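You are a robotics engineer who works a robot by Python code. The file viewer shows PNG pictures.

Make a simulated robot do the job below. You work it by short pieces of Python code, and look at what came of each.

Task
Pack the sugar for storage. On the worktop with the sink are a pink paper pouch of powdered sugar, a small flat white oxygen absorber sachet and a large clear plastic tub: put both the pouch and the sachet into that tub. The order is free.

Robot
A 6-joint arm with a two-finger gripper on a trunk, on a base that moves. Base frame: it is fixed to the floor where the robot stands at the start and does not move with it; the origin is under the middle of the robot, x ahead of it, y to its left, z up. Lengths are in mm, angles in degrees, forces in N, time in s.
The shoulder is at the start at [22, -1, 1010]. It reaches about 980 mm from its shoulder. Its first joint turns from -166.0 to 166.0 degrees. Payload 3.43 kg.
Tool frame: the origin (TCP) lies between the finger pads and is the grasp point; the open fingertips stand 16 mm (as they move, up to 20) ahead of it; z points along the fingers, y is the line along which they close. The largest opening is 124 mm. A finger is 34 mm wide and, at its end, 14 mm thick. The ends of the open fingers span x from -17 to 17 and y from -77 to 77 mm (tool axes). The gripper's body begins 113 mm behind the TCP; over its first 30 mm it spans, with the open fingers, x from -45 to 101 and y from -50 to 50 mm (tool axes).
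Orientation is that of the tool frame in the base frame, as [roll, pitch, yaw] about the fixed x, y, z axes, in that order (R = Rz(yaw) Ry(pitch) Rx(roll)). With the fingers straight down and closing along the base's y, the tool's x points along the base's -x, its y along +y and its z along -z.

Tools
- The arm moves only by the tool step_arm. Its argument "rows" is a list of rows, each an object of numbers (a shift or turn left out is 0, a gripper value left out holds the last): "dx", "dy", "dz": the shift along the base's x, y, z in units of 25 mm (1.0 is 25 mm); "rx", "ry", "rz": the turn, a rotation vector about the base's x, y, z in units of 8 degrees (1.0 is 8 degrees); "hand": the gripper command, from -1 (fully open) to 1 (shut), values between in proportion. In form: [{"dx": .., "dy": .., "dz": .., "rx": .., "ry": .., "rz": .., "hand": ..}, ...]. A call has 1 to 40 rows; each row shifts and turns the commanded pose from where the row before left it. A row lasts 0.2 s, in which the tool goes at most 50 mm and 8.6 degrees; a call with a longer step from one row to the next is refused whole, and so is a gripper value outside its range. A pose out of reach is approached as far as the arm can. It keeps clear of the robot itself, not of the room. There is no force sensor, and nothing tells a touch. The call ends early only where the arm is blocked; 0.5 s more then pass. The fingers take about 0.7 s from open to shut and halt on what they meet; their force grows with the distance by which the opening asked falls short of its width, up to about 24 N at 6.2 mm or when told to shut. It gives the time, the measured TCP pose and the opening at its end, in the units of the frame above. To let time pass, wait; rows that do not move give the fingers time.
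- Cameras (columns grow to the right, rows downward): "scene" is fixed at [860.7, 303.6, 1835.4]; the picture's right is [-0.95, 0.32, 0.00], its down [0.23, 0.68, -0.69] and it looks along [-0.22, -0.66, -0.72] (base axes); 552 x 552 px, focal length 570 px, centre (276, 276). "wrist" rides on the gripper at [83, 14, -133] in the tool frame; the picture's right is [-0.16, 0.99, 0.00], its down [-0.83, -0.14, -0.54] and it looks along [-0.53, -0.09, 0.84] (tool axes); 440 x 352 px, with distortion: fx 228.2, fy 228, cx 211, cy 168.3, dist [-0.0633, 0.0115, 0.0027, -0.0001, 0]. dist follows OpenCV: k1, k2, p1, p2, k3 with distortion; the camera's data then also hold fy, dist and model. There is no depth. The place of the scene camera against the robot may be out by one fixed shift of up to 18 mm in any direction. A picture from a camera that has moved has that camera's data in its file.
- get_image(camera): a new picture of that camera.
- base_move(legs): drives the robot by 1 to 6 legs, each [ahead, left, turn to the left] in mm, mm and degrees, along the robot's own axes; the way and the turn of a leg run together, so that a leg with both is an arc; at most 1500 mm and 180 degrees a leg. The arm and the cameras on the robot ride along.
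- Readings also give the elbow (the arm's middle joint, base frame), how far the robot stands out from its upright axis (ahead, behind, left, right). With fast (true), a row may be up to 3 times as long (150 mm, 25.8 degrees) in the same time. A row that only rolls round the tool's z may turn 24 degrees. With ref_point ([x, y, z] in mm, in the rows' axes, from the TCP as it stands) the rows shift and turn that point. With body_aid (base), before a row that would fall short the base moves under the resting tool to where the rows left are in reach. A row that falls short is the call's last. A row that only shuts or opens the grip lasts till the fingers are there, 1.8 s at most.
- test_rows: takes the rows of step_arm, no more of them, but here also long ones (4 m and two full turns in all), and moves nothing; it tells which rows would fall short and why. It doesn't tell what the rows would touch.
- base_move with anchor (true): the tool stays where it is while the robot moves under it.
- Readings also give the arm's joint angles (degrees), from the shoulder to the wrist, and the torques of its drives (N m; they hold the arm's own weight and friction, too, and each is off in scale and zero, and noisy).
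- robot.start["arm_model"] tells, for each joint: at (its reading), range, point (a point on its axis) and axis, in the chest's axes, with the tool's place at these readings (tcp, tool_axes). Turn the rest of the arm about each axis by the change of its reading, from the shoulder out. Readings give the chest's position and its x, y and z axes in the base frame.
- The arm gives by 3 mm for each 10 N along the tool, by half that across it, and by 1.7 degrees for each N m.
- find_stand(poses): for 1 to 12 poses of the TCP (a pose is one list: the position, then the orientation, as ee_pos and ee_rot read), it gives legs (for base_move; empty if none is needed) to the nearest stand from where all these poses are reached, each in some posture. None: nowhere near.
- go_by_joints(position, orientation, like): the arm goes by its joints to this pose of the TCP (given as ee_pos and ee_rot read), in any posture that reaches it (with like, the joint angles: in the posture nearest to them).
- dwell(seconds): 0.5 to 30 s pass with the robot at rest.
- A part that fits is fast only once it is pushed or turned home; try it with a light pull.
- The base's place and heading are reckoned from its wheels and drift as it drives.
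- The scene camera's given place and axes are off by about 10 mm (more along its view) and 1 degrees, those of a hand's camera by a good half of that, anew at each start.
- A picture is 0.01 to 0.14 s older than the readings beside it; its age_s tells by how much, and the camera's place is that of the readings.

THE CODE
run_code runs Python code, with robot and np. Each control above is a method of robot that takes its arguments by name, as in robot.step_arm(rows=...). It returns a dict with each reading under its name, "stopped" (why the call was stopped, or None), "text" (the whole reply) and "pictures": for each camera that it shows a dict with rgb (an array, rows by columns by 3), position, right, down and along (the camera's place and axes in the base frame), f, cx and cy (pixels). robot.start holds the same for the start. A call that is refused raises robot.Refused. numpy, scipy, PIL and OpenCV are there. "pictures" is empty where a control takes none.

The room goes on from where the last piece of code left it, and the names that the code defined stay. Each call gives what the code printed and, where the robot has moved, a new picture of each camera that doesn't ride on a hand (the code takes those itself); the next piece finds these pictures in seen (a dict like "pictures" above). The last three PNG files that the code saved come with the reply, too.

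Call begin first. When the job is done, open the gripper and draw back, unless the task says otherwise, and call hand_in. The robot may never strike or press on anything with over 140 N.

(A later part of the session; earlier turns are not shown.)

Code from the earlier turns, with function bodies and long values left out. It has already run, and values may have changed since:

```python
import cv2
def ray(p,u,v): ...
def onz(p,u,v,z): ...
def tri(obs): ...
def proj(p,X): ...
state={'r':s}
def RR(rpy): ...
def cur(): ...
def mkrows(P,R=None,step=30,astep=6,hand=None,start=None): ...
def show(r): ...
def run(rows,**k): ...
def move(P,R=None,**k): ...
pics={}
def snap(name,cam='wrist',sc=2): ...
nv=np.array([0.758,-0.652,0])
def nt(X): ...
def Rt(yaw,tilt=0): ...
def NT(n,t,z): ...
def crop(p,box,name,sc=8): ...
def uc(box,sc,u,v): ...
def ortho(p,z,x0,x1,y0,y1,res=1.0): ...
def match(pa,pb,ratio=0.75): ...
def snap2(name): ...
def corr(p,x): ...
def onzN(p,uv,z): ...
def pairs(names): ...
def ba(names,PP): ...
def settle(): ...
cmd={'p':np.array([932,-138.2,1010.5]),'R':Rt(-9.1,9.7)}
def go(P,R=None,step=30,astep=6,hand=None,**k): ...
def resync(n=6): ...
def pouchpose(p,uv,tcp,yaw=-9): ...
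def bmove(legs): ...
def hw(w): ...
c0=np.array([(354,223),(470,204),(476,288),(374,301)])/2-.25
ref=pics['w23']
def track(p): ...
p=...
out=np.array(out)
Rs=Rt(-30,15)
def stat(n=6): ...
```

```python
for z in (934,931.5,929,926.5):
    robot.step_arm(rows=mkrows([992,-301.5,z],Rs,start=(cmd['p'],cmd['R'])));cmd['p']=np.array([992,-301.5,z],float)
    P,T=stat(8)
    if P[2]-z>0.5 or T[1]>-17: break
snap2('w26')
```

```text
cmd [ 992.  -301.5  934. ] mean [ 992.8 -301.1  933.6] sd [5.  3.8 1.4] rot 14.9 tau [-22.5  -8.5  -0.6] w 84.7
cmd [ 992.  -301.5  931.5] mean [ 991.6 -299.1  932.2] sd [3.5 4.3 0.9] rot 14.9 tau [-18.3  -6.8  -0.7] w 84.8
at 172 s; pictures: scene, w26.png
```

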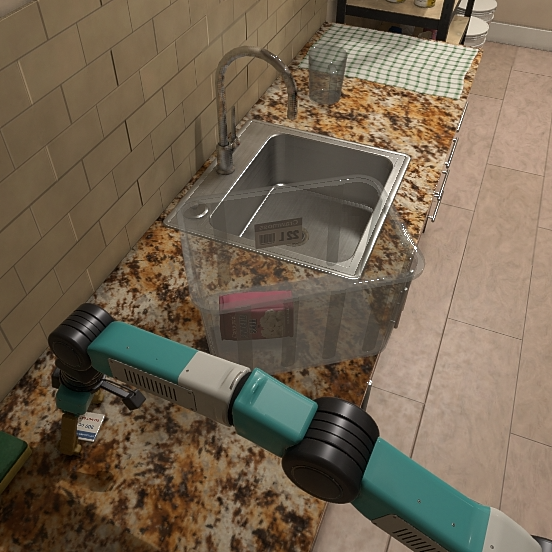

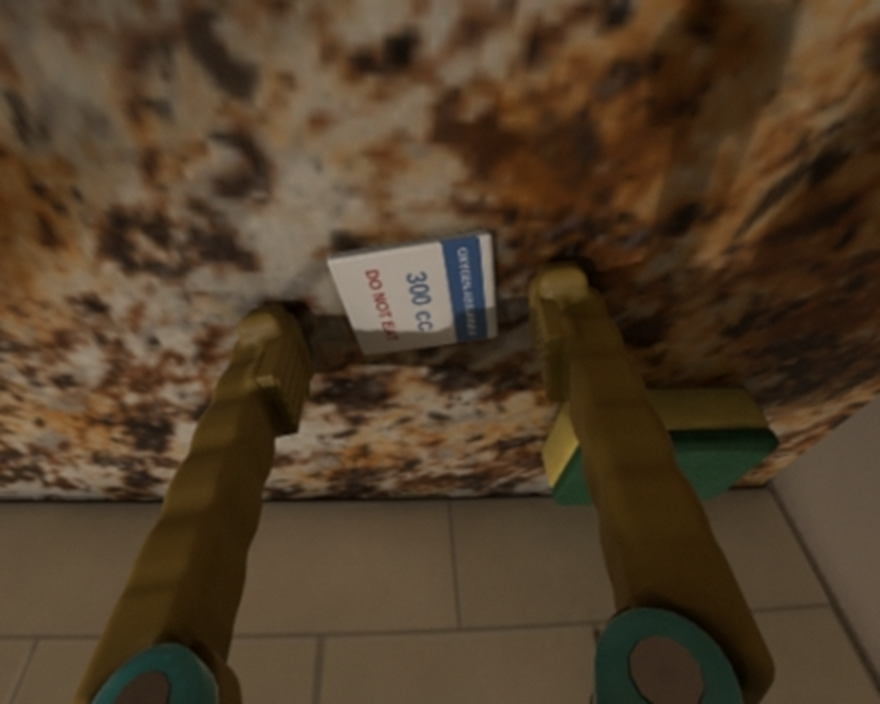

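```python
z=929
robot.step_arm(rows=mkrows([991,-301,z],Rs,start=(cmd['p'],cmd['R'])));cmd['p']=np.array([991,-301,z],float)
P,T=stat(10);snap2('w27')
```

```text
cmd [ 991. -301.  929.] mean [ 992.8 -298.1  934. ] sd [3.9 3.7 1.4] rot 15.2 tau [-21.7  -7.5  -0.4] w 84.9
at 181 s; pictures: scene, w27.png
```

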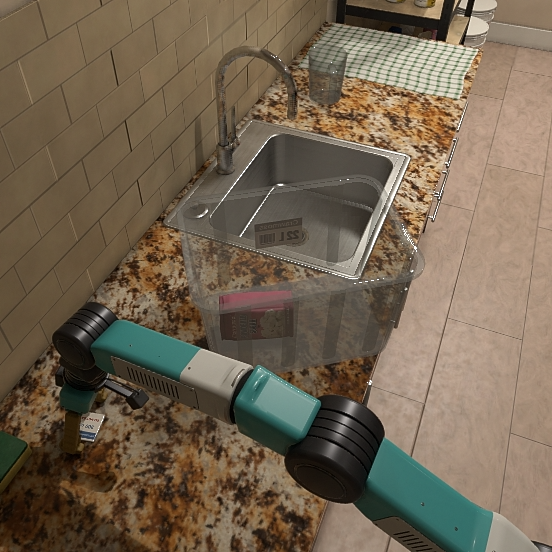

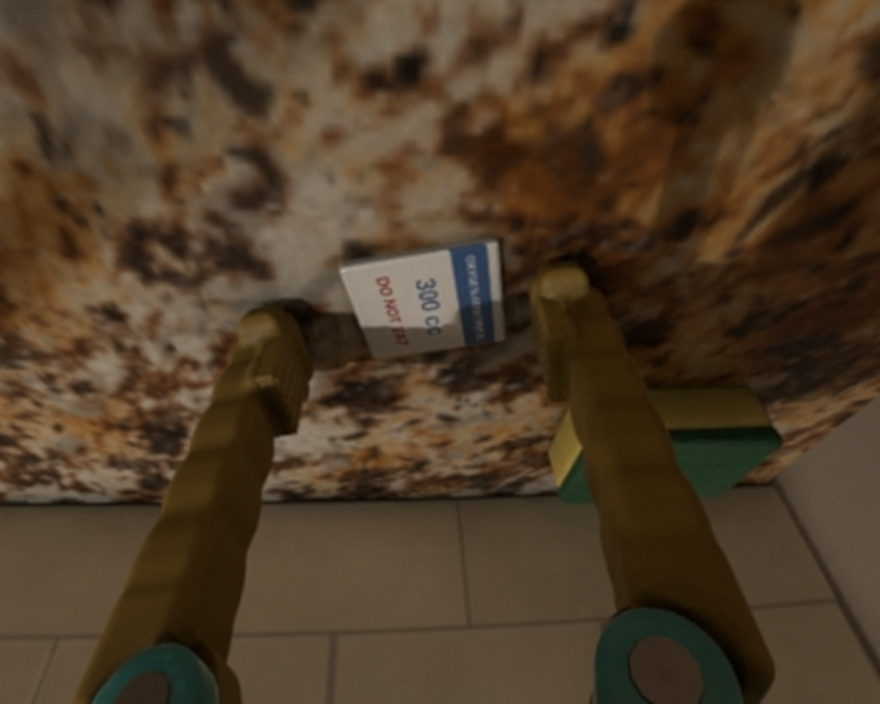

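```python
r=robot.step_arm(rows=[{'dz':-2/25},{'dz':0}]);print(r['text'])
cmd['p']=cmd['p']+[0,0,-2]
for i in range(8):
    r=settle();print(r['ee_pos'],r['ee_rot'],r['chest position'][2],r['joint torques'],r['width'])
snap2('w28')
```

```text
time_s: 183.4
ee_pos: [994.0, -297.4, 932.7]
ee_rot: [180.0, 15.0, 149.9]
width: 84.9
joint angles: [4.4, 54.3, 0.0, 40.4, 4.1, 70.7, -15.3]
joint torques: [0.22, -24.63, 0.06, -10.63, 0.18, -0.48, 0.0]
elbow: [664.5, 6.2, 1175.1]
joints allow a turn about the tool's z of: [180.0, -150.0]
robot x, y, heading: [438.6, 225.6, -40.2]
stands out: [796.0, 309.0, 375.0, 371.0]
chest position: [437.0, 226.3, 1010.4]
chest axes: [[0.7627, -0.6468, 0.0001], [0.6468, 0.7627, 0.0004], [-0.0004, -0.0003, 1.0]]
[991.5, -303.1, 932.6] [179.9, 15.0, 150.0] 1012.6 [-4.08, -14.91, 0.09, -6.7, 0.29, -1.31, -0.02] 84.9
[992.7, -298.6, 933.8] [180.0, 15.1, 150.0] 1010.8 [4.94, -20.47, -0.02, -8.28, -0.15, -1.03, -0.01] 84.9
[993.8, -300.9, 932.5] [179.9, 15.4, 149.8] 1010.6 [-1.48, -25.65, 0.24, -8.89, 0.08, -0.54, 0.04] 84.9
[991.6, -297.5, 933.3] [179.9, 15.3, 150.0] 1009.7 [-4.84, -21.27, -0.11, -8.29, 0.37, -0.69, 0.01] 84.9
[992.7, -297.3, 933.1] [-179.9, 15.4, 150.6] 1011.1 [4.64, -28.56, 0.04, -9.49, -0.17, -0.34, 0.05] 84.9
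[989.7, -298.8, 933.0] [-180.0, 15.1, 149.7] 1009.4 [-2.13, -17.79, 0.07, -5.94, 0.2, -1.0, 0.06] 84.9
[990.2, -299.3, 932.7] [-179.9, 15.1, 150.0] 1010.0 [1.93, -16.71, 0.24, -7.14, 0.16, -0.51, -0.02] 84.9
[993.0, -294.4, 932.1] [-179.9, 15.1, 149.9] 1010.3 [12.63, -26.98, 0.23, -8.9, -0.29, 0.12, 0.03] 84.9
at 188 s; pictures: scene, w28.png
```

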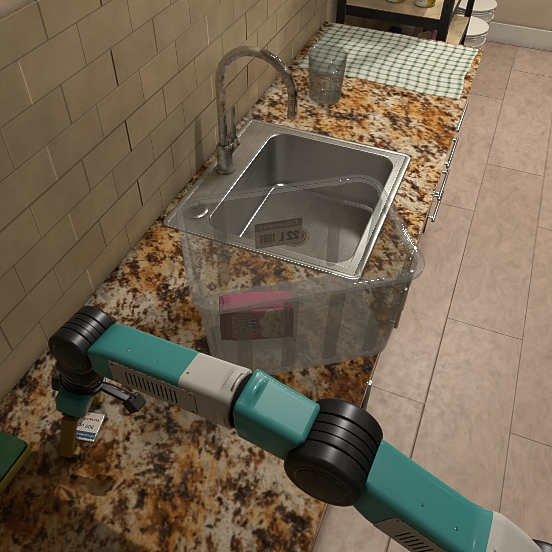

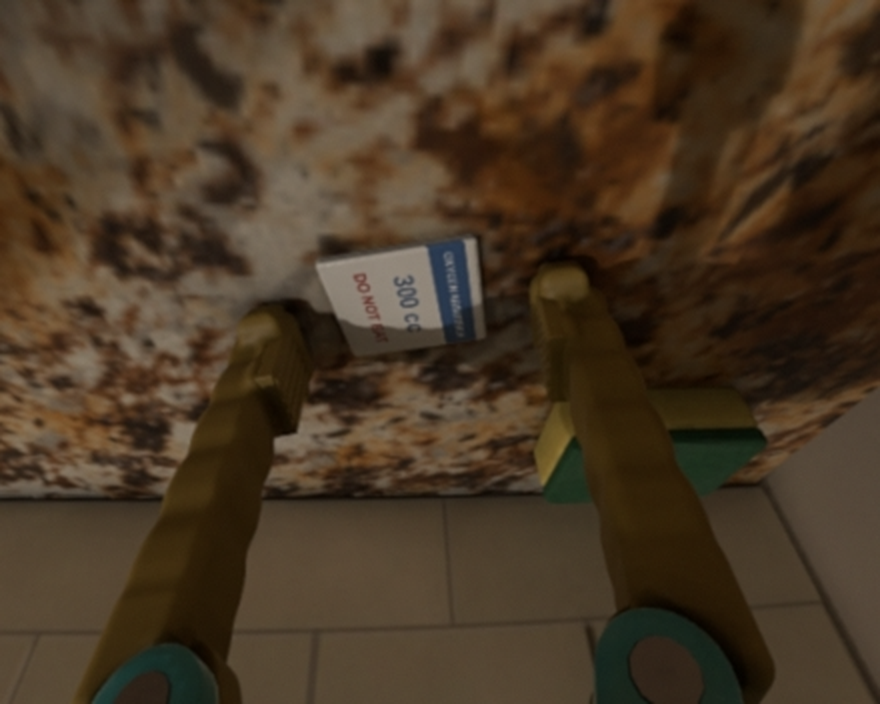

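```python
rows=[{'dz':-1/25,'hand':hw(76)},{'hand':hw(68)},{'hand':hw(60)},{'hand':hw(54)},{'hand':hw(47)},{'dz':0},{'dz':0}]
r=run(rows);snap2('w29');show(state['r'])
```

```text
t 191.2 pos [998.7, -290.8, 934.6] rot [179.7, 15.7, 149.5] w 46.7 stopped stopped in row 7: the arm was blocked; the commanded pose is now the measured one
  q [4.4, 54.1, 0.0, 40.3, 4.4, 70.5, -15.2] tau [-8.24, -18.68, 0.02, -6.4, 0.21, -0.54, 0.04] elbow [666.1, 11.4, 1177.8]
t 191.9 pos [993.4, -297.4, 936.1] rot [179.7, 15.5, 150.1] w 46.7 stopped None
  q [4.8, 54.4, 0.0, 40.0, 4.4, 70.8, -15.6] tau [-1.04, -17.4, 0.28, -8.09, 0.35, -0.95, -0.04] elbow [661.1, 2.8, 1175.0]
at 192 s; pictures: scene, w29.png
```

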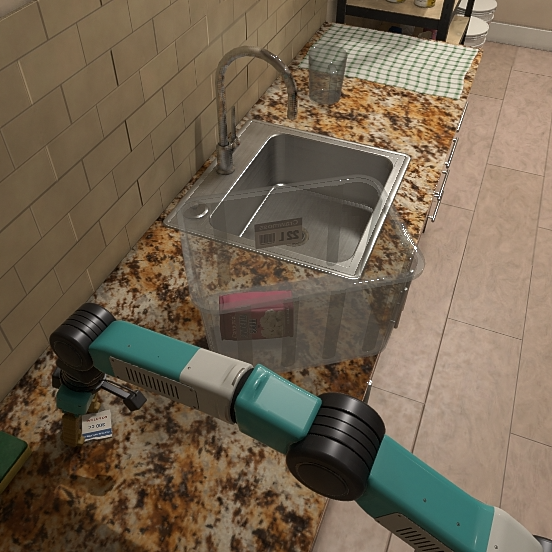

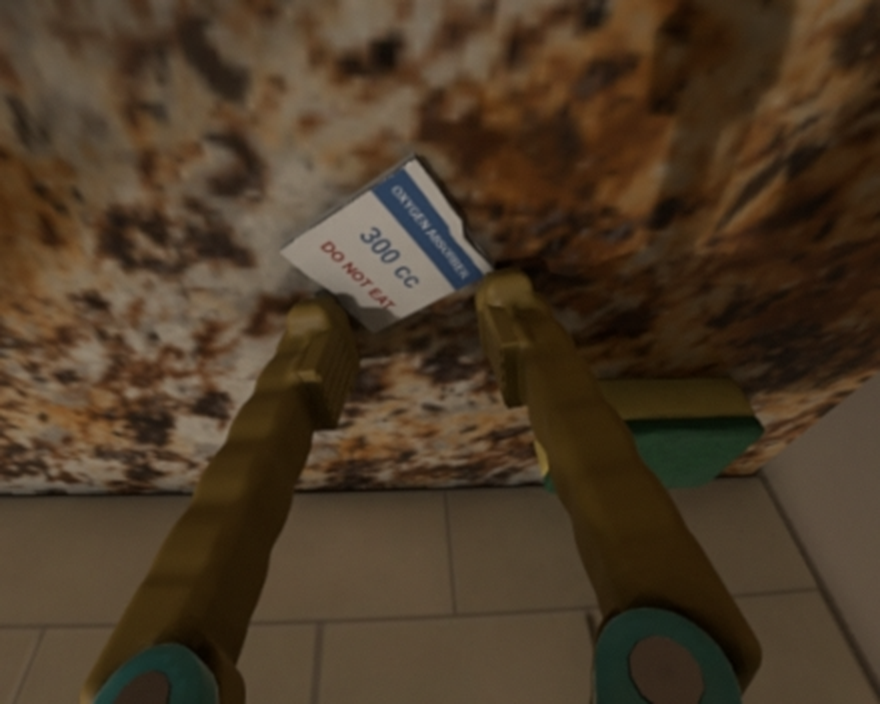

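```python
crop(pics['w29'],(125,65,285,225),'c1',6)
r=run([{'dz':0.4},{'dz':0.6}]);P,R=resync(6);cmd['p'],cmd['R']=P,R
go(cmd['p']+[-25,15,10],Rs,hand=hw(85));snap2('w30')
crop(pics['s20'],(295,130,365,230),'c2',9)
```

```text
t 194.8 pos [997.6, -294.2, 961.3] rot [179.6, 15.7, 150.3] w 46.7 stopped None
  q [4.7, 53.8, 0.0, 37.2, 4.6, 73.9, -15.6] tau [8.08, -21.33, -0.09, -9.49, -0.21, -0.7, 0.04] elbow [663.2, 6.6, 1181.6]
mean [ 994.3 -296.7  961.3] [179.6  15.6 149.9] cmd [ 991. -301.  927.] [-180.   15.  150.]
t 199.0 pos [971.7, -281.3, 969.0] rot [180.0, 14.9, 150.1] w 84.8 stopped None
  q [4.7, 45.7, 0.0, 49.9, 4.0, 70.1, -15.7] tau [4.7, -25.15, 0.06, -10.95, 0.07, -1.44, -0.02] elbow [640.4, 20.8, 1218.5]
at 200 s; pictures: scene, c1.png, w30.png, c2.png
```

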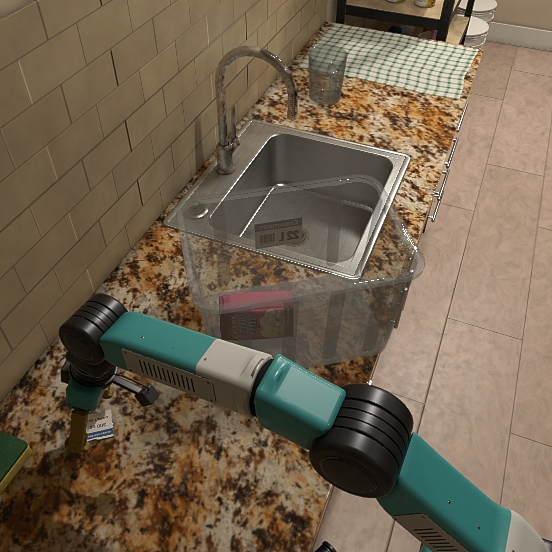

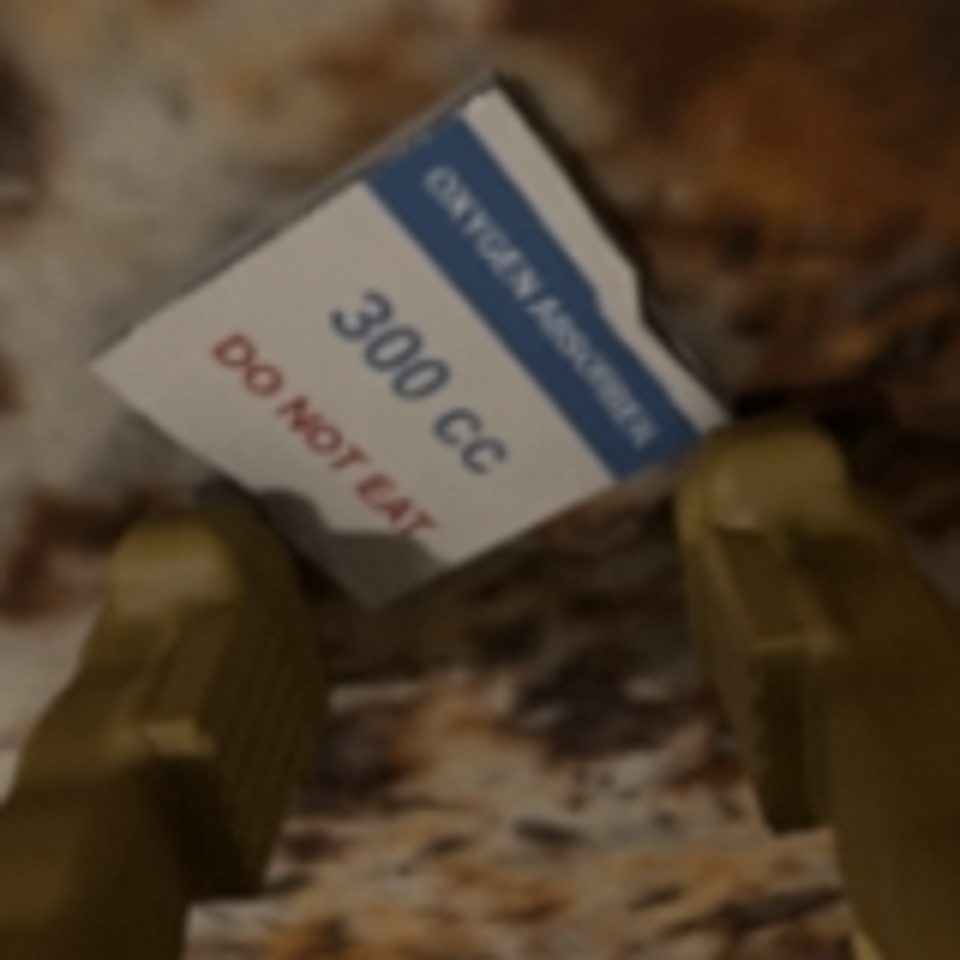

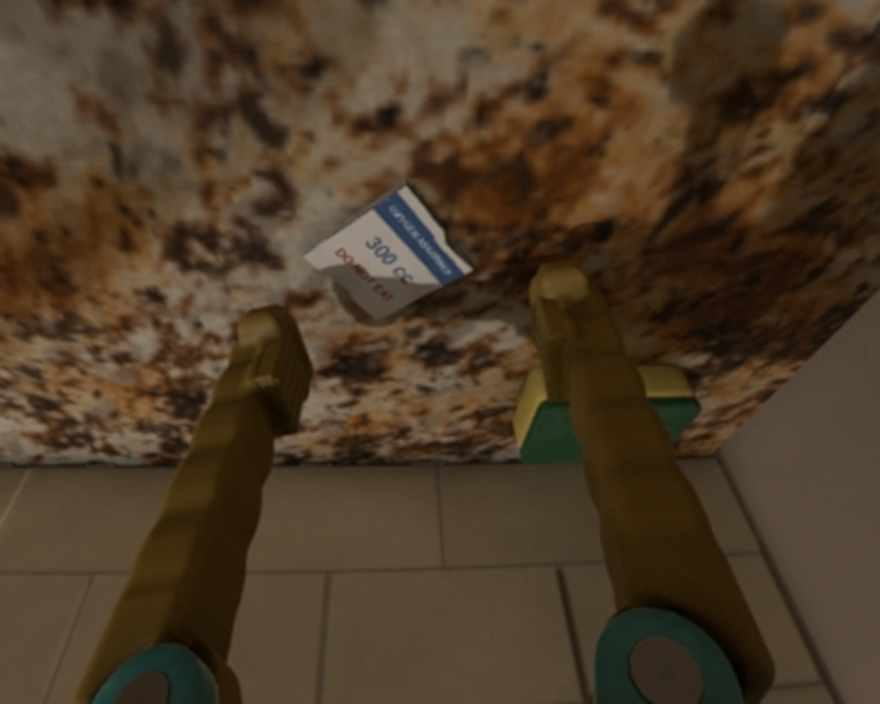

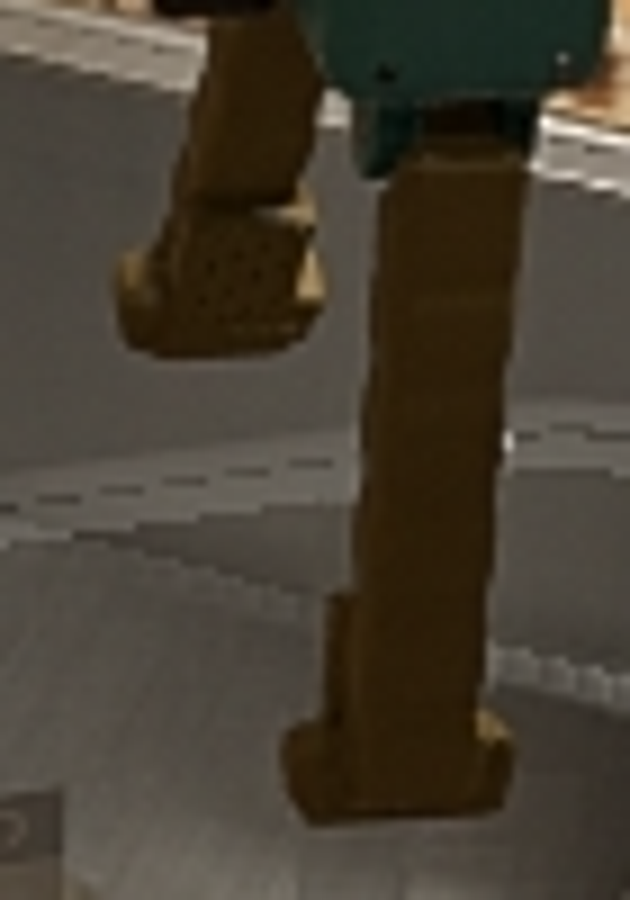

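```python
def sach(name,uv,z=914):
    c=onzN(pics[name],np.array(uv)/2-.25,z)
    d=(c[3]-c[0]+c[2]-c[1])/2;e=(c[1]-c[0]+c[2]-c[3])/2
    print(c.mean(0),nt(c.mean(0)),np.linalg.norm(d),np.degrees(np.arctan2(d[1],d[0])),np.linalg.norm(e),np.degrees(np.arctan2(e[1],e[0]))-90);return c
c=sach('w30',[(304,259),(406,184),(473,269),(378,321)]);S=c.mean(0)
c=sach('w28',[(316,264),(474,237),(486,337),(354,355)])
for sh in (0,20,40,60):
  for th in (0,3,6,9):
    P=S-nv*sh;P[2]=930
    print(sh,th,robot.test_rows(rows=mkrows(P,Rt(-55,th),start=(cmd['p'],cmd['R'])))['text'][:90])
```

```text
[ 975.4 -301.   914. ] [935.6 407.8 914. ] 52.03313025775144 -3.437415093708482 57.447743654468916 -2.4433033860774174
[ 993.3 -302.3  914. ] [950.  418.4 914. ] 50.46226082079038 -29.33998406668323 55.5480418439621 -29.578054944107727
0 0 would fall short: row 4, 5 (row 4: the arm is stretched; short by 9.0 mm and 5.0 degrees; 
0 3 would fall short: row 4, 5 (row 4: the arm is stretched; short by 4.0 mm and 2.0 degrees; 
0 6 would fall short: row 5 (row 5: the arm is stretched; short by 5.0 mm and 3.0 degrees; no 
0 9 every row is in reach
20 0 would fall short: row 5 (row 5: the arm is stretched; short by 9.0 mm and 6.0 degrees; no 
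20 3 every row is in reach
20 6 every row is in reach
20 9 every row is in reach
40 0 every row is in reach
40 3 every row is in reach
40 6 every row is in reach
40 9 every row is in reach
60 0 every row is in reach
60 3 every row is in reach
60 6 every row is in reach
60 9 every row is in reach
at 200 s; pictures: scene
```

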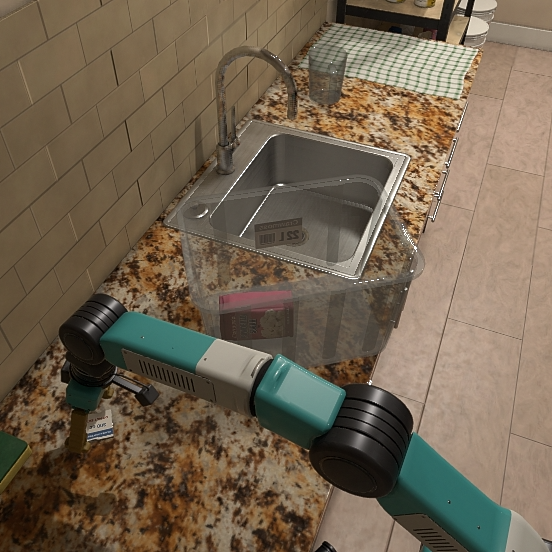

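```python
S=np.array([975.5,-300.5,0]);ya=-50;u=np.array([np.cos(np.radians(ya)),np.sin(np.radians(ya)),0])
print('sponge',nt(onz(pics['w30'],515/2,420/2,912)))
Rp=Rt(ya,25);P0=S+u*55+[0,0,955]
print(robot.test_rows(rows=mkrows(P0,Rp,start=(cmd['p'],cmd['R'])))['text'])
go(P0+[0,0,10],Rp,step=12,astep=4,hand=hw(24));go(P0,Rp,step=10);snap2('w31');stat(4)
```

```text
sponge [1074.6  492.   912. ]
every row is in reach
t 202.0 pos [1010.0, -344.5, 965.3] rot [179.8, 25.0, 129.4] w 23.9 stopped None
  q [3.8, 54.2, 0.0, 38.1, -2.9, 62.8, 7.2] tau [0.56, -21.6, 0.06, -8.69, -0.04, -0.57, 0.0] elbow [668.1, 7.3, 1177.2]
t 203.0 pos [1008.3, -348.9, 955.9] rot [180.0, 25.1, 129.5] w 23.9 stopped None
  q [3.9, 54.4, 0.0, 39.0, -3.2, 61.8, 7.6] tau [-3.14, -19.49, 0.1, -6.16, 0.32, -0.82, -0.06] elbow [663.0, 2.0, 1178.0]
cmd [1010.9 -342.6  955. ] mean [1011.1 -343.3  956.1] sd [2.3 2.9 1.1] rot 25.3 tau [-17.2  -5.7  -0.6] w 23.9
at 206 s; pictures: scene, w31.png
```

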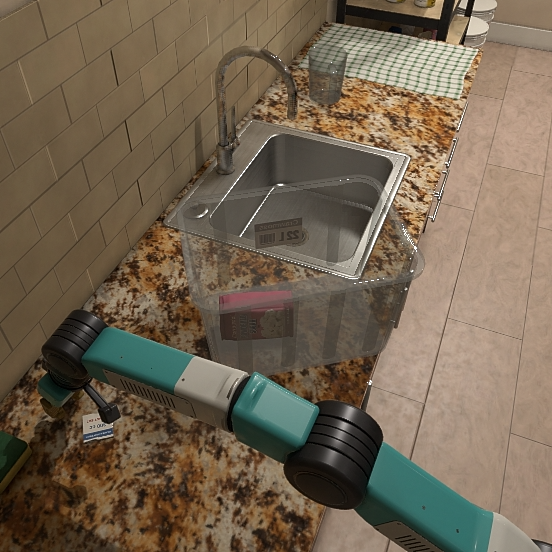

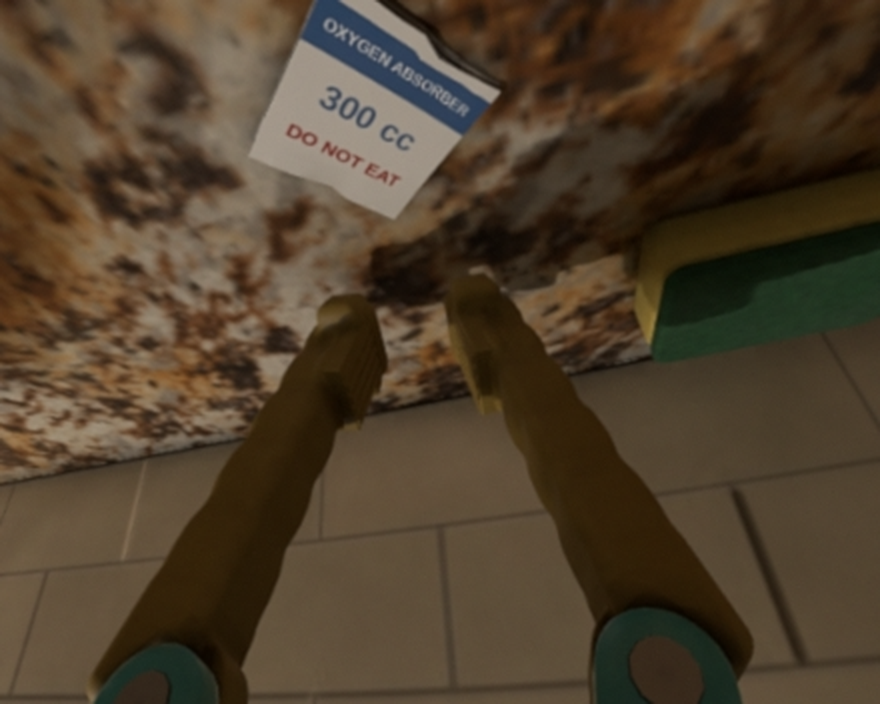

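```python
go(cmd['p']*[1,1,0]+[0,0,937],step=6);stat(6);snap2('w32')
go(cmd['p']-u*45,step=5);stat(4);snap2('w33')
```

```text
t 206.9 pos [1015.1, -340.4, 936.0] rot [-179.7, 25.1, 130.4] w 23.9 stopped None
  q [3.4, 56.5, 0.0, 38.2, -3.4, 60.5, 7.6] tau [1.71, -24.66, 0.42, -7.69, 0.02, -0.6, 0.02] elbow [664.4, 3.6, 1164.9]
cmd [1010.9 -342.6  937. ] mean [1012.4 -344.5  935.7] sd [3.3 3.5 2. ] rot 25.1 tau [-18.4  -7.2  -0.5] w 23.9
t 213.8 pos [985.9, -308.9, 936.1] rot [-179.8, 25.2, 130.2] w 23.9 stopped None
  q [3.2, 42.6, 0.0, 62.2, -3.8, 50.2, 8.3] tau [2.59, -19.25, 0.37, -7.4, 0.02, -0.63, 0.0] elbow [637.1, 35.5, 1229.7]
cmd [ 981.9 -308.2  937. ] mean [ 982.  -307.   937.6] sd [2.6 3.3 1.2] rot 25.2 tau [-14.3  -5.3  -0.4] w 23.9
at 217 s; pictures: scene, w32.png, w33.png
```

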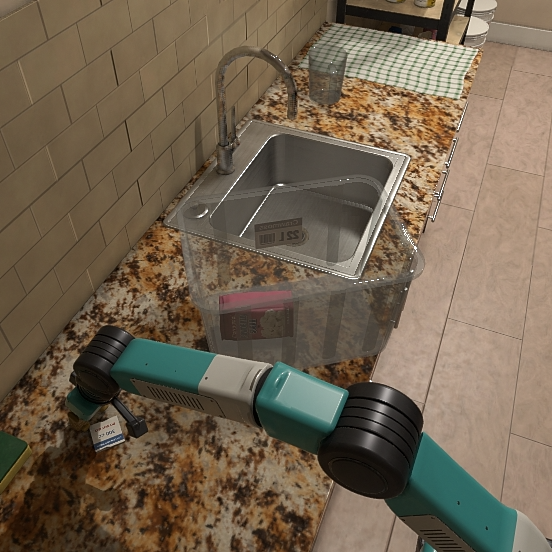

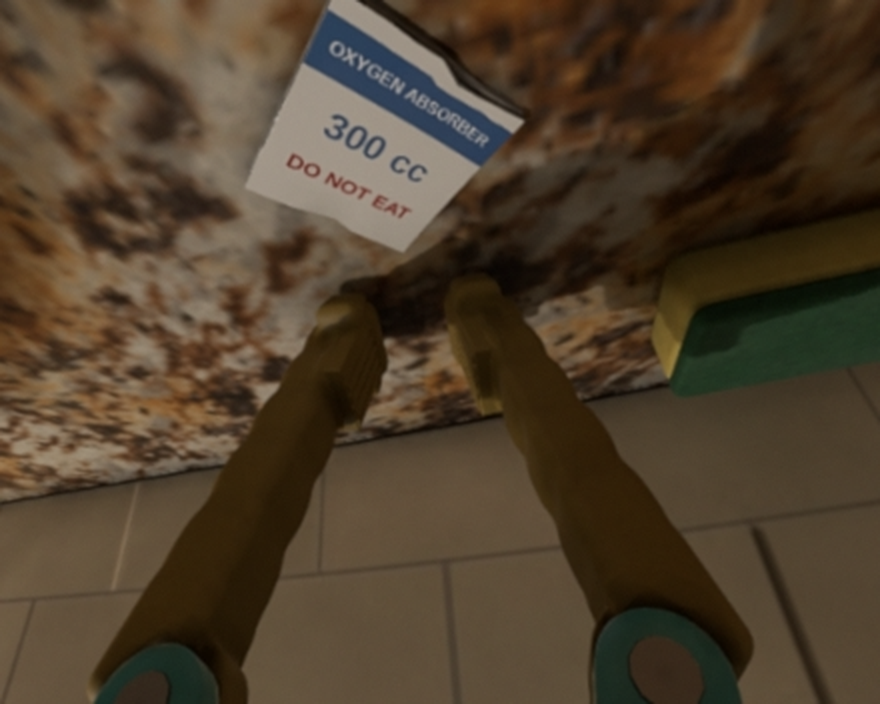

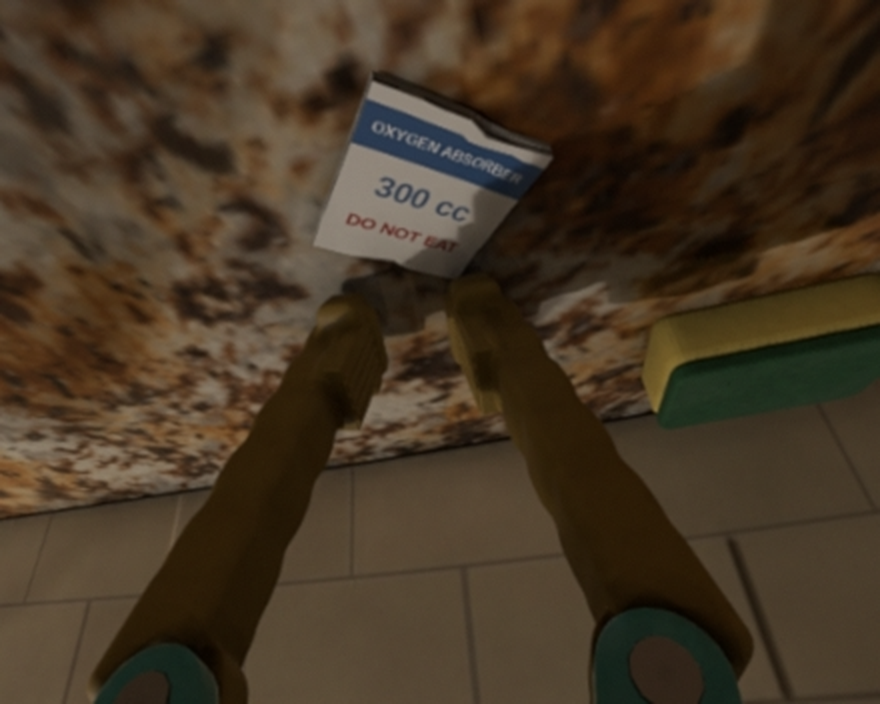

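```python
c=sach('w33',[(372,80),(552,157),(457,279),(313,245)],z=915);print(c)
S=c.mean(0)
```

```text
[ 960.9 -280.5  915. ] [911.2 413.9 915. ] 58.18793359235032 -83.46348246880737 53.932998195515765 -83.9335982078013
[[ 930.6 -254.   915. ]
 [ 984.5 -249.2  915. ]
 [ 990.9 -306.1  915. ]
 [ 937.5 -312.7  915. ]]
at 217 s; pictures: none, as the robot has not moved
```

```python
go(cmd['p']+u*10+[0,0,12],step=6)
ya=-80;u=np.array([np.cos(np.radians(ya)),np.sin(np.radians(ya)),0]);Rp=Rt(ya,22)
P0=np.array([964.2,-309.4,0])+u*24+[0,0,949]
go(P0,Rp,step=10,astep=5,hand=hw(20));go(P0-[0,0,12.5],step=6);snap2('w34')
v=np.array([np.cos(np.radians(106)),np.sin(np.radians(106)),0])
go(cmd['p']+v*75,Rt(-74,22),step=5);snap2('w35')
```

```text
t 219.0 pos [988.3, -313.4, 947.0] rot [-179.9, 24.9, 130.0] w 23.9 stopped None
  q [3.3, 43.9, 0.0, 58.5, -3.6, 52.8, 8.2] tau [4.98, -27.68, 0.02, -10.6, -0.32, -0.96, 0.08] elbow [643.2, 30.1, 1230.0]
t 221.2 pos [965.1, -335.7, 950.8] rot [-179.9, 22.3, 99.8] w 20.1 stopped None
  q [2.0, 53.0, 0.0, 41.8, -14.6, 68.0, 41.6] tau [9.94, -23.61, 0.03, -8.99, -0.36, -0.26, -0.06] elbow [665.6, 17.4, 1185.0]
t 222.4 pos [969.7, -332.4, 936.4] rot [-179.9, 22.1, 100.3] w 20.1 stopped None
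  q [1.9, 52.1, 0.0, 45.3, -14.8, 65.5, 41.9] tau [-2.39, -26.38, 0.07, -8.5, -0.25, -0.51, -0.01] elbow [667.0, 19.0, 1185.6]
t 226.4 pos [944.6, -259.8, 934.6] rot [-179.6, 22.0, 105.9] w 20.1 stopped None
  q [-1.2, 36.5, 0.0, 71.7, -15.8, 54.6, 42.5] tau [0.4, -19.88, 0.04, -11.28, -0.46, -1.75, 0.05] elbow [629.0, 70.1, 1257.1]
at 227 s; pictures: scene, w34.png, w35.png
```

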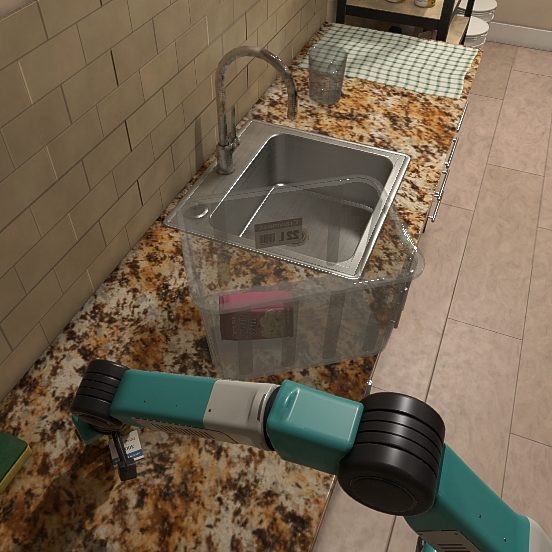

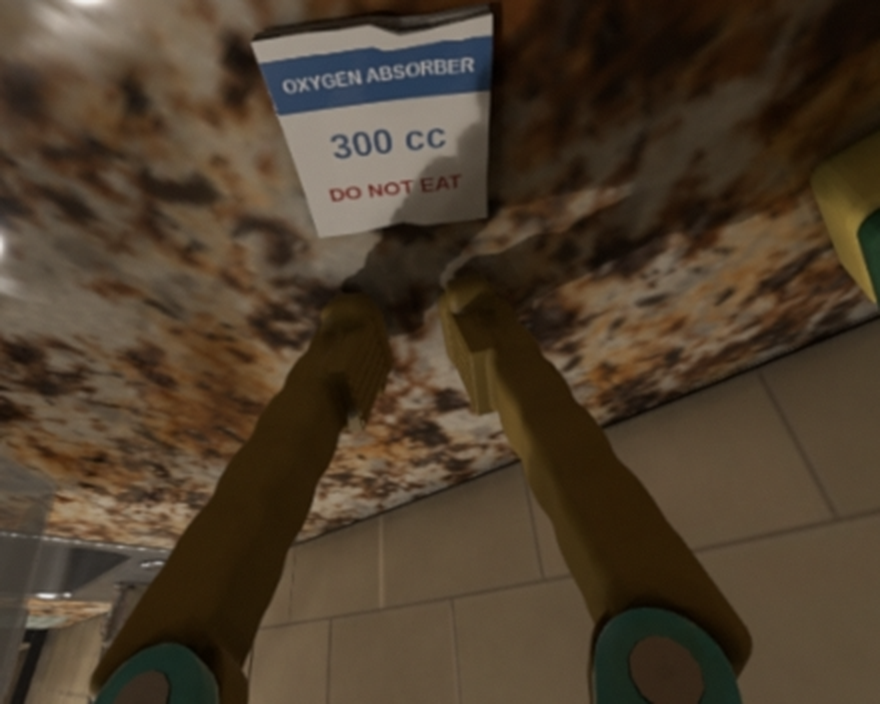

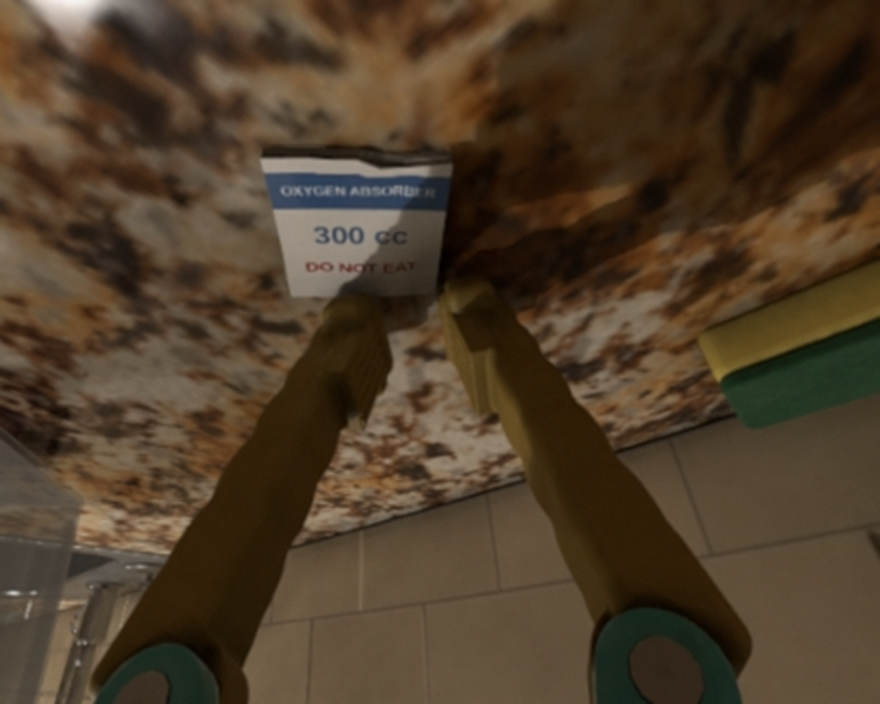

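```python
c=sach('w35',[(261,158),(452,163),(436,294),(292,296)],z=915);S=c.mean(0)
go(cmd['p']-v*6+[0,0,10],step=6)
d=(c[3]-c[0]+c[2]-c[1])/2;ys=float(np.degrees(np.arctan2(d[1],d[0])))
Rv=Rt(ys,0);P=np.array([S[0],S[1],960.])
print(robot.test_rows(rows=mkrows(P,Rv,start=(cmd['p'],cmd['R'])))['text'])
go(cmd['p']+[0,0,15],step=8)
go(P,Rv,step=10,astep=4,hand=hw(80));snap2('w36');stat(4)
```

```text
[ 927.  -239.4  915. ] [858.8 423.  915. ] 57.54504530482682 -86.66912704476121 53.459362756440996 -86.50655001988534
t 228.2 pos [948.9, -266.2, 945.7] rot [-179.8, 22.0, 105.9] w 20.1 stopped None
  q [-1.0, 36.3, 0.0, 70.5, -15.2, 55.9, 41.9] tau [0.88, -15.1, -0.05, -7.62, -0.25, -0.83, -0.01] elbow [631.4, 65.2, 1257.6]
every row is in reach
t 230.9 pos [948.9, -273.2, 960.4] rot [179.9, 22.4, 105.8] w 20.1 stopped None
  q [-0.4, 36.0, 0.0, 68.4, -14.6, 57.5, 40.2] tau [-5.71, -17.61, 0.12, -4.71, 0.23, 0.85, -0.01] elbow [626.8, 62.9, 1258.3]
t 234.8 pos [925.2, -241.2, 961.9] rot [179.9, 0.2, 93.8] w 79.3 stopped None
  q [3.3, 47.5, 0.0, 46.8, -0.1, 85.6, 42.9] tau [1.45, -15.66, -0.03, -6.4, -0.04, -0.22, 0.1] elbow [648.1, 19.8, 1213.7]
cmd [ 927.  -239.4  960. ] mean [ 925.8 -240.9  959.6] sd [2.7 2.1 0.6] rot 0.2 tau [-18.8  -6.3   0.2] w 79.3
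at 237 s; pictures: scene, w36.png
```

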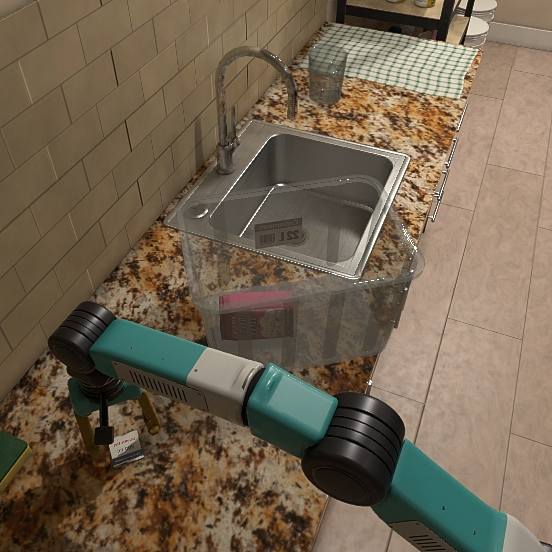

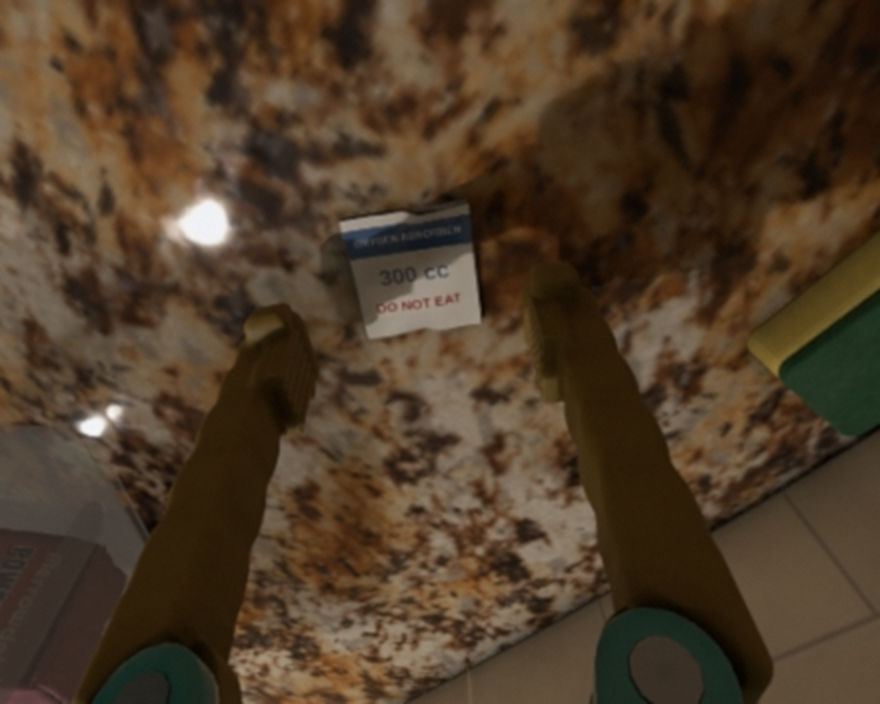

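```python
c0=np.array([(339,221),(469,204),(481,322),(368,339)])/2-.25
ga=cv2.cvtColor(pics['w36']['rgb'],cv2.COLOR_RGB2GRAY);tm=ga[98:172,166:244]
out=[]
for i in range(6):
    r=settle();p=robot.get_image(camera='wrist')['pictures']['wrist']
    m=cv2.matchTemplate(cv2.cvtColor(p['rgb'],cv2.COLOR_RGB2GRAY),tm,cv2.TM_CCOEFF_NORMED);l=cv2.minMaxLoc(m)[3]
    c=onzN(p,c0+np.array(l)-[166,98],915);d=(c[3]-c[0]+c[2]-c[1])/2;e=(c[1]-c[0]+c[2]-c[3])/2
    out.append([*c.mean(0)[:2],np.linalg.norm(d),np.linalg.norm(e),np.degrees(np.arctan2(e[1],e[0]))-90])
out=np.array(out);print(out.mean(0),out.std(0));S=out.mean(0)
Rv=Rt(S[4],0)
go([S[0],S[1],940],Rv,step=8,hand=hw(76))
for z in (933,930.5,928.5):
    r=go([S[0],S[1],z],Rv,step=4);P,T=stat(6)
    if r['stopped'] or P[2]-z>1: break
snap2('w37')
```

```text
[ 925.5 -237.5   56.4   52.7  -87.3] [2.1 0.9 1.4 0.8 0.4]
t 243.2 pos [924.9, -239.8, 937.9] rot [-179.7, -0.1, 92.9] w 76.5 stopped None
  q [3.7, 48.1, 0.0, 49.1, -0.2, 83.0, 43.9] tau [3.91, -23.53, 0.09, -10.24, -0.12, -0.96, 0.06] elbow [645.0, 22.0, 1211.0]
t 245.1 pos [926.3, -241.0, 931.6] rot [180.0, 0.2, 92.1] w 76.5 stopped None
  q [3.7, 46.8, 0.0, 52.4, 0.0, 80.7, 43.9] tau [7.25, -29.59, -0.06, -11.24, 0.06, -0.25, -0.03] elbow [651.1, 24.0, 1213.0]
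cmd [ 925.5 -237.5  933. ] mean [ 923.4 -239.6  933.1] sd [3.9 2.7 1. ] rot 0.1 tau [-17.5  -6.9  -0.3] w 76.5
t 249.2 pos [921.9, -239.6, 931.4] rot [-179.8, 0.0, 91.8] w 76.5 stopped None
  q [3.0, 47.2, 0.0, 51.8, -0.2, 81.1, 44.7] tau [0.85, -19.03, 0.15, -6.92, 0.17, -0.2, 0.01] elbow [646.6, 24.4, 1210.7]
cmd [ 925.5 -237.5  930.5] mean [ 924.7 -240.4  931.9] sd [2.2 5.6 2. ] rot 0.2 tau [-21.9  -7.7   0.1] w 76.3
at 253 s; pictures: scene, w37.png
```

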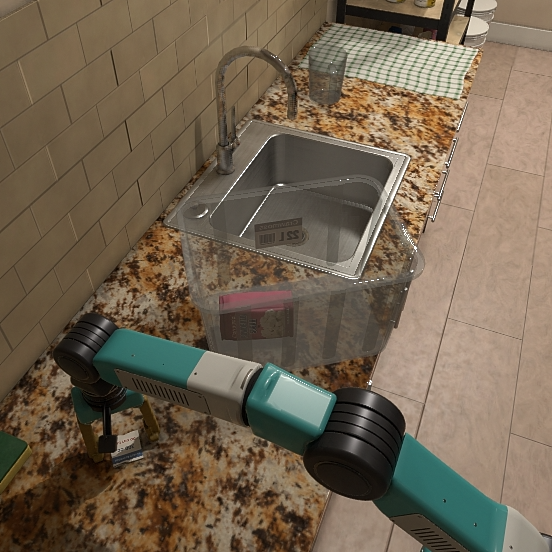

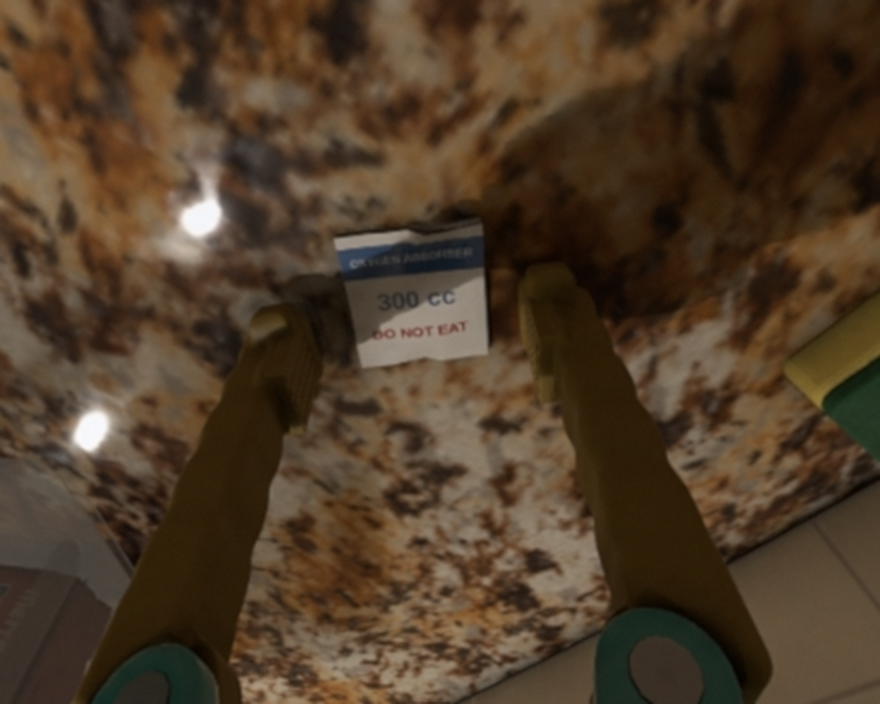

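```python
show(state['r']);stat(6)
r=run([{'dz':-2/25,'dy':2/25},{'dz':0}]);
zs=[]
for i in range(8):
    r=settle();zs.append(r['ee_pos'])
print(np.array(zs).T)
snap2('w38');show(state['r']);crop(pics['w38'],(105,90,305,225),'c1',5)
```

```text
t 252.8 pos [923.1, -239.1, 933.0] rot [-179.8, 0.3, 93.7] w 76.3 stopped None
  q [3.4, 47.2, 0.0, 51.2, -0.4, 81.4, 43.9] tau [-1.45, -25.93, 0.01, -10.64, 0.06, -0.53, -0.02] elbow [641.8, 22.9, 1210.9]
cmd [ 925.5 -237.5  930.5] mean [ 927.5 -238.5  934.8] sd [2.4 3.  1.1] rot 0.5 tau [-22.1  -7.7   0.1] w 76.3
t 257.2 pos [928.0, -232.3, 932.9] rot [180.0, 0.5, 93.5] w 76.3 stopped None
  q [3.1, 47.6, 0.0, 51.0, -0.3, 81.0, 44.0] tau [0.38, -25.8, 0.26, -10.93, -0.05, -0.57, 0.0] elbow [645.4, 26.7, 1209.8]
[[ 929.2  923.3  918.   928.3  930.5  924.7  923.   928.7]
 [-239.9 -237.6 -235.  -238.6 -236.  -236.1 -237.8 -237.2]
 [ 932.7  935.4  933.   932.4  933.5  933.2  932.6  934.2]]
t 261.8 pos [932.3, -233.2, 935.1] rot [179.5, 0.8, 93.8] w 76.3 stopped None
  q [3.2, 46.3, 0.0, 52.5, -0.3, 80.2, 44.0] tau [0.99, -7.25, 0.26, -1.2, -0.22, 0.75, 0.08] elbow [646.1, 31.0, 1217.6]
at 262 s; pictures: scene, w38.png, c1.png
```

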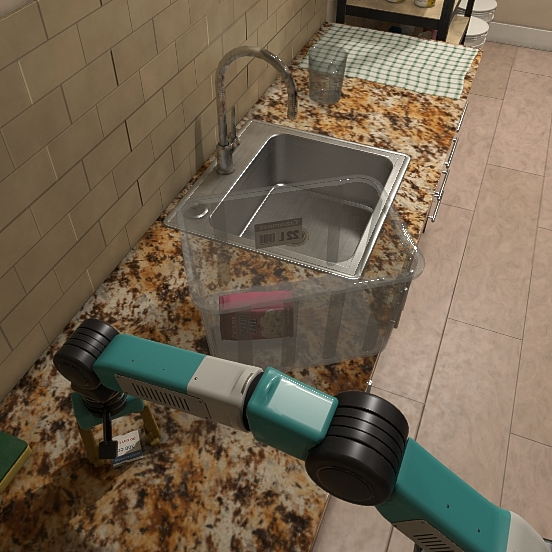

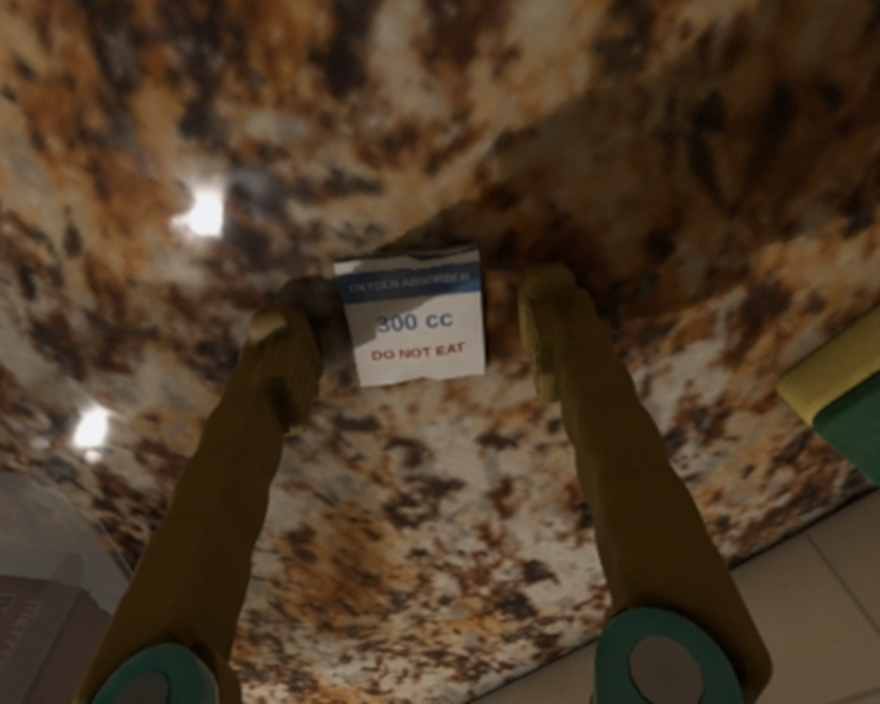

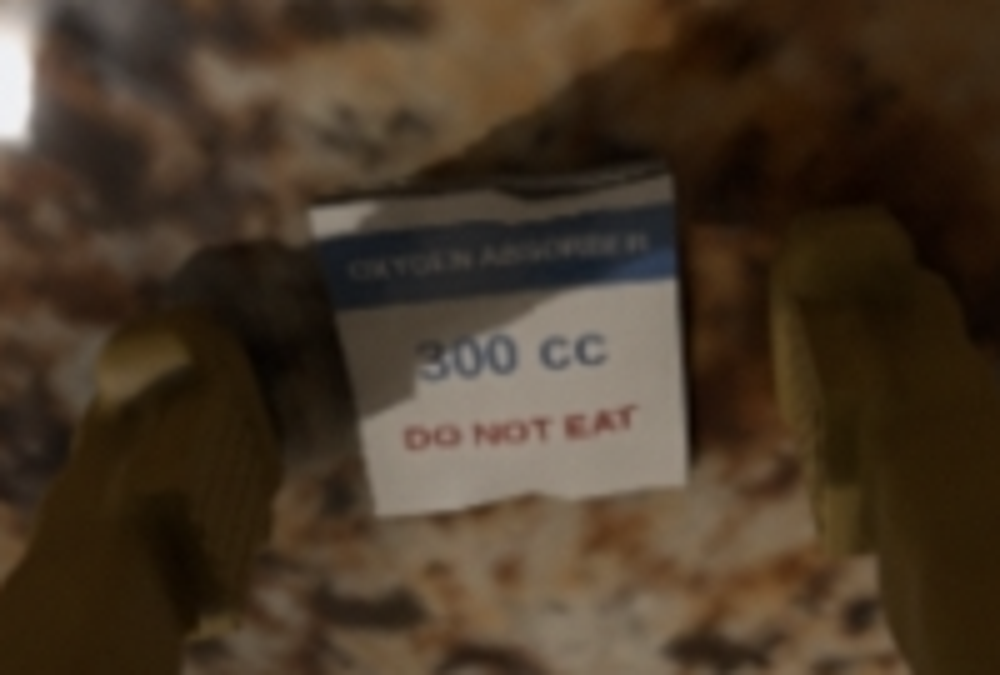

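```python
rows=[{'dz':-2/25,'dy':-1.5/25,'hand':hw(66)},{'dz':-1.5/25,'hand':hw(57)},{'dz':-0.01,'hand':hw(49)},{'dz':0.001},{'dz':0.001}]
r=run(rows);snap('w39')
```

```text
t 264.0 pos [922.4, -236.7, 931.5] rot [179.7, 0.5, 93.7] w 48.6 stopped None
  q [3.3, 47.3, 0.0, 51.5, -0.3, 80.6, 43.6] tau [0.82, -12.17, 0.09, -4.57, 0.0, -0.28, 0.03] elbow [642.1, 24.2, 1207.9]
at 264 s; pictures: scene, w39.png
```

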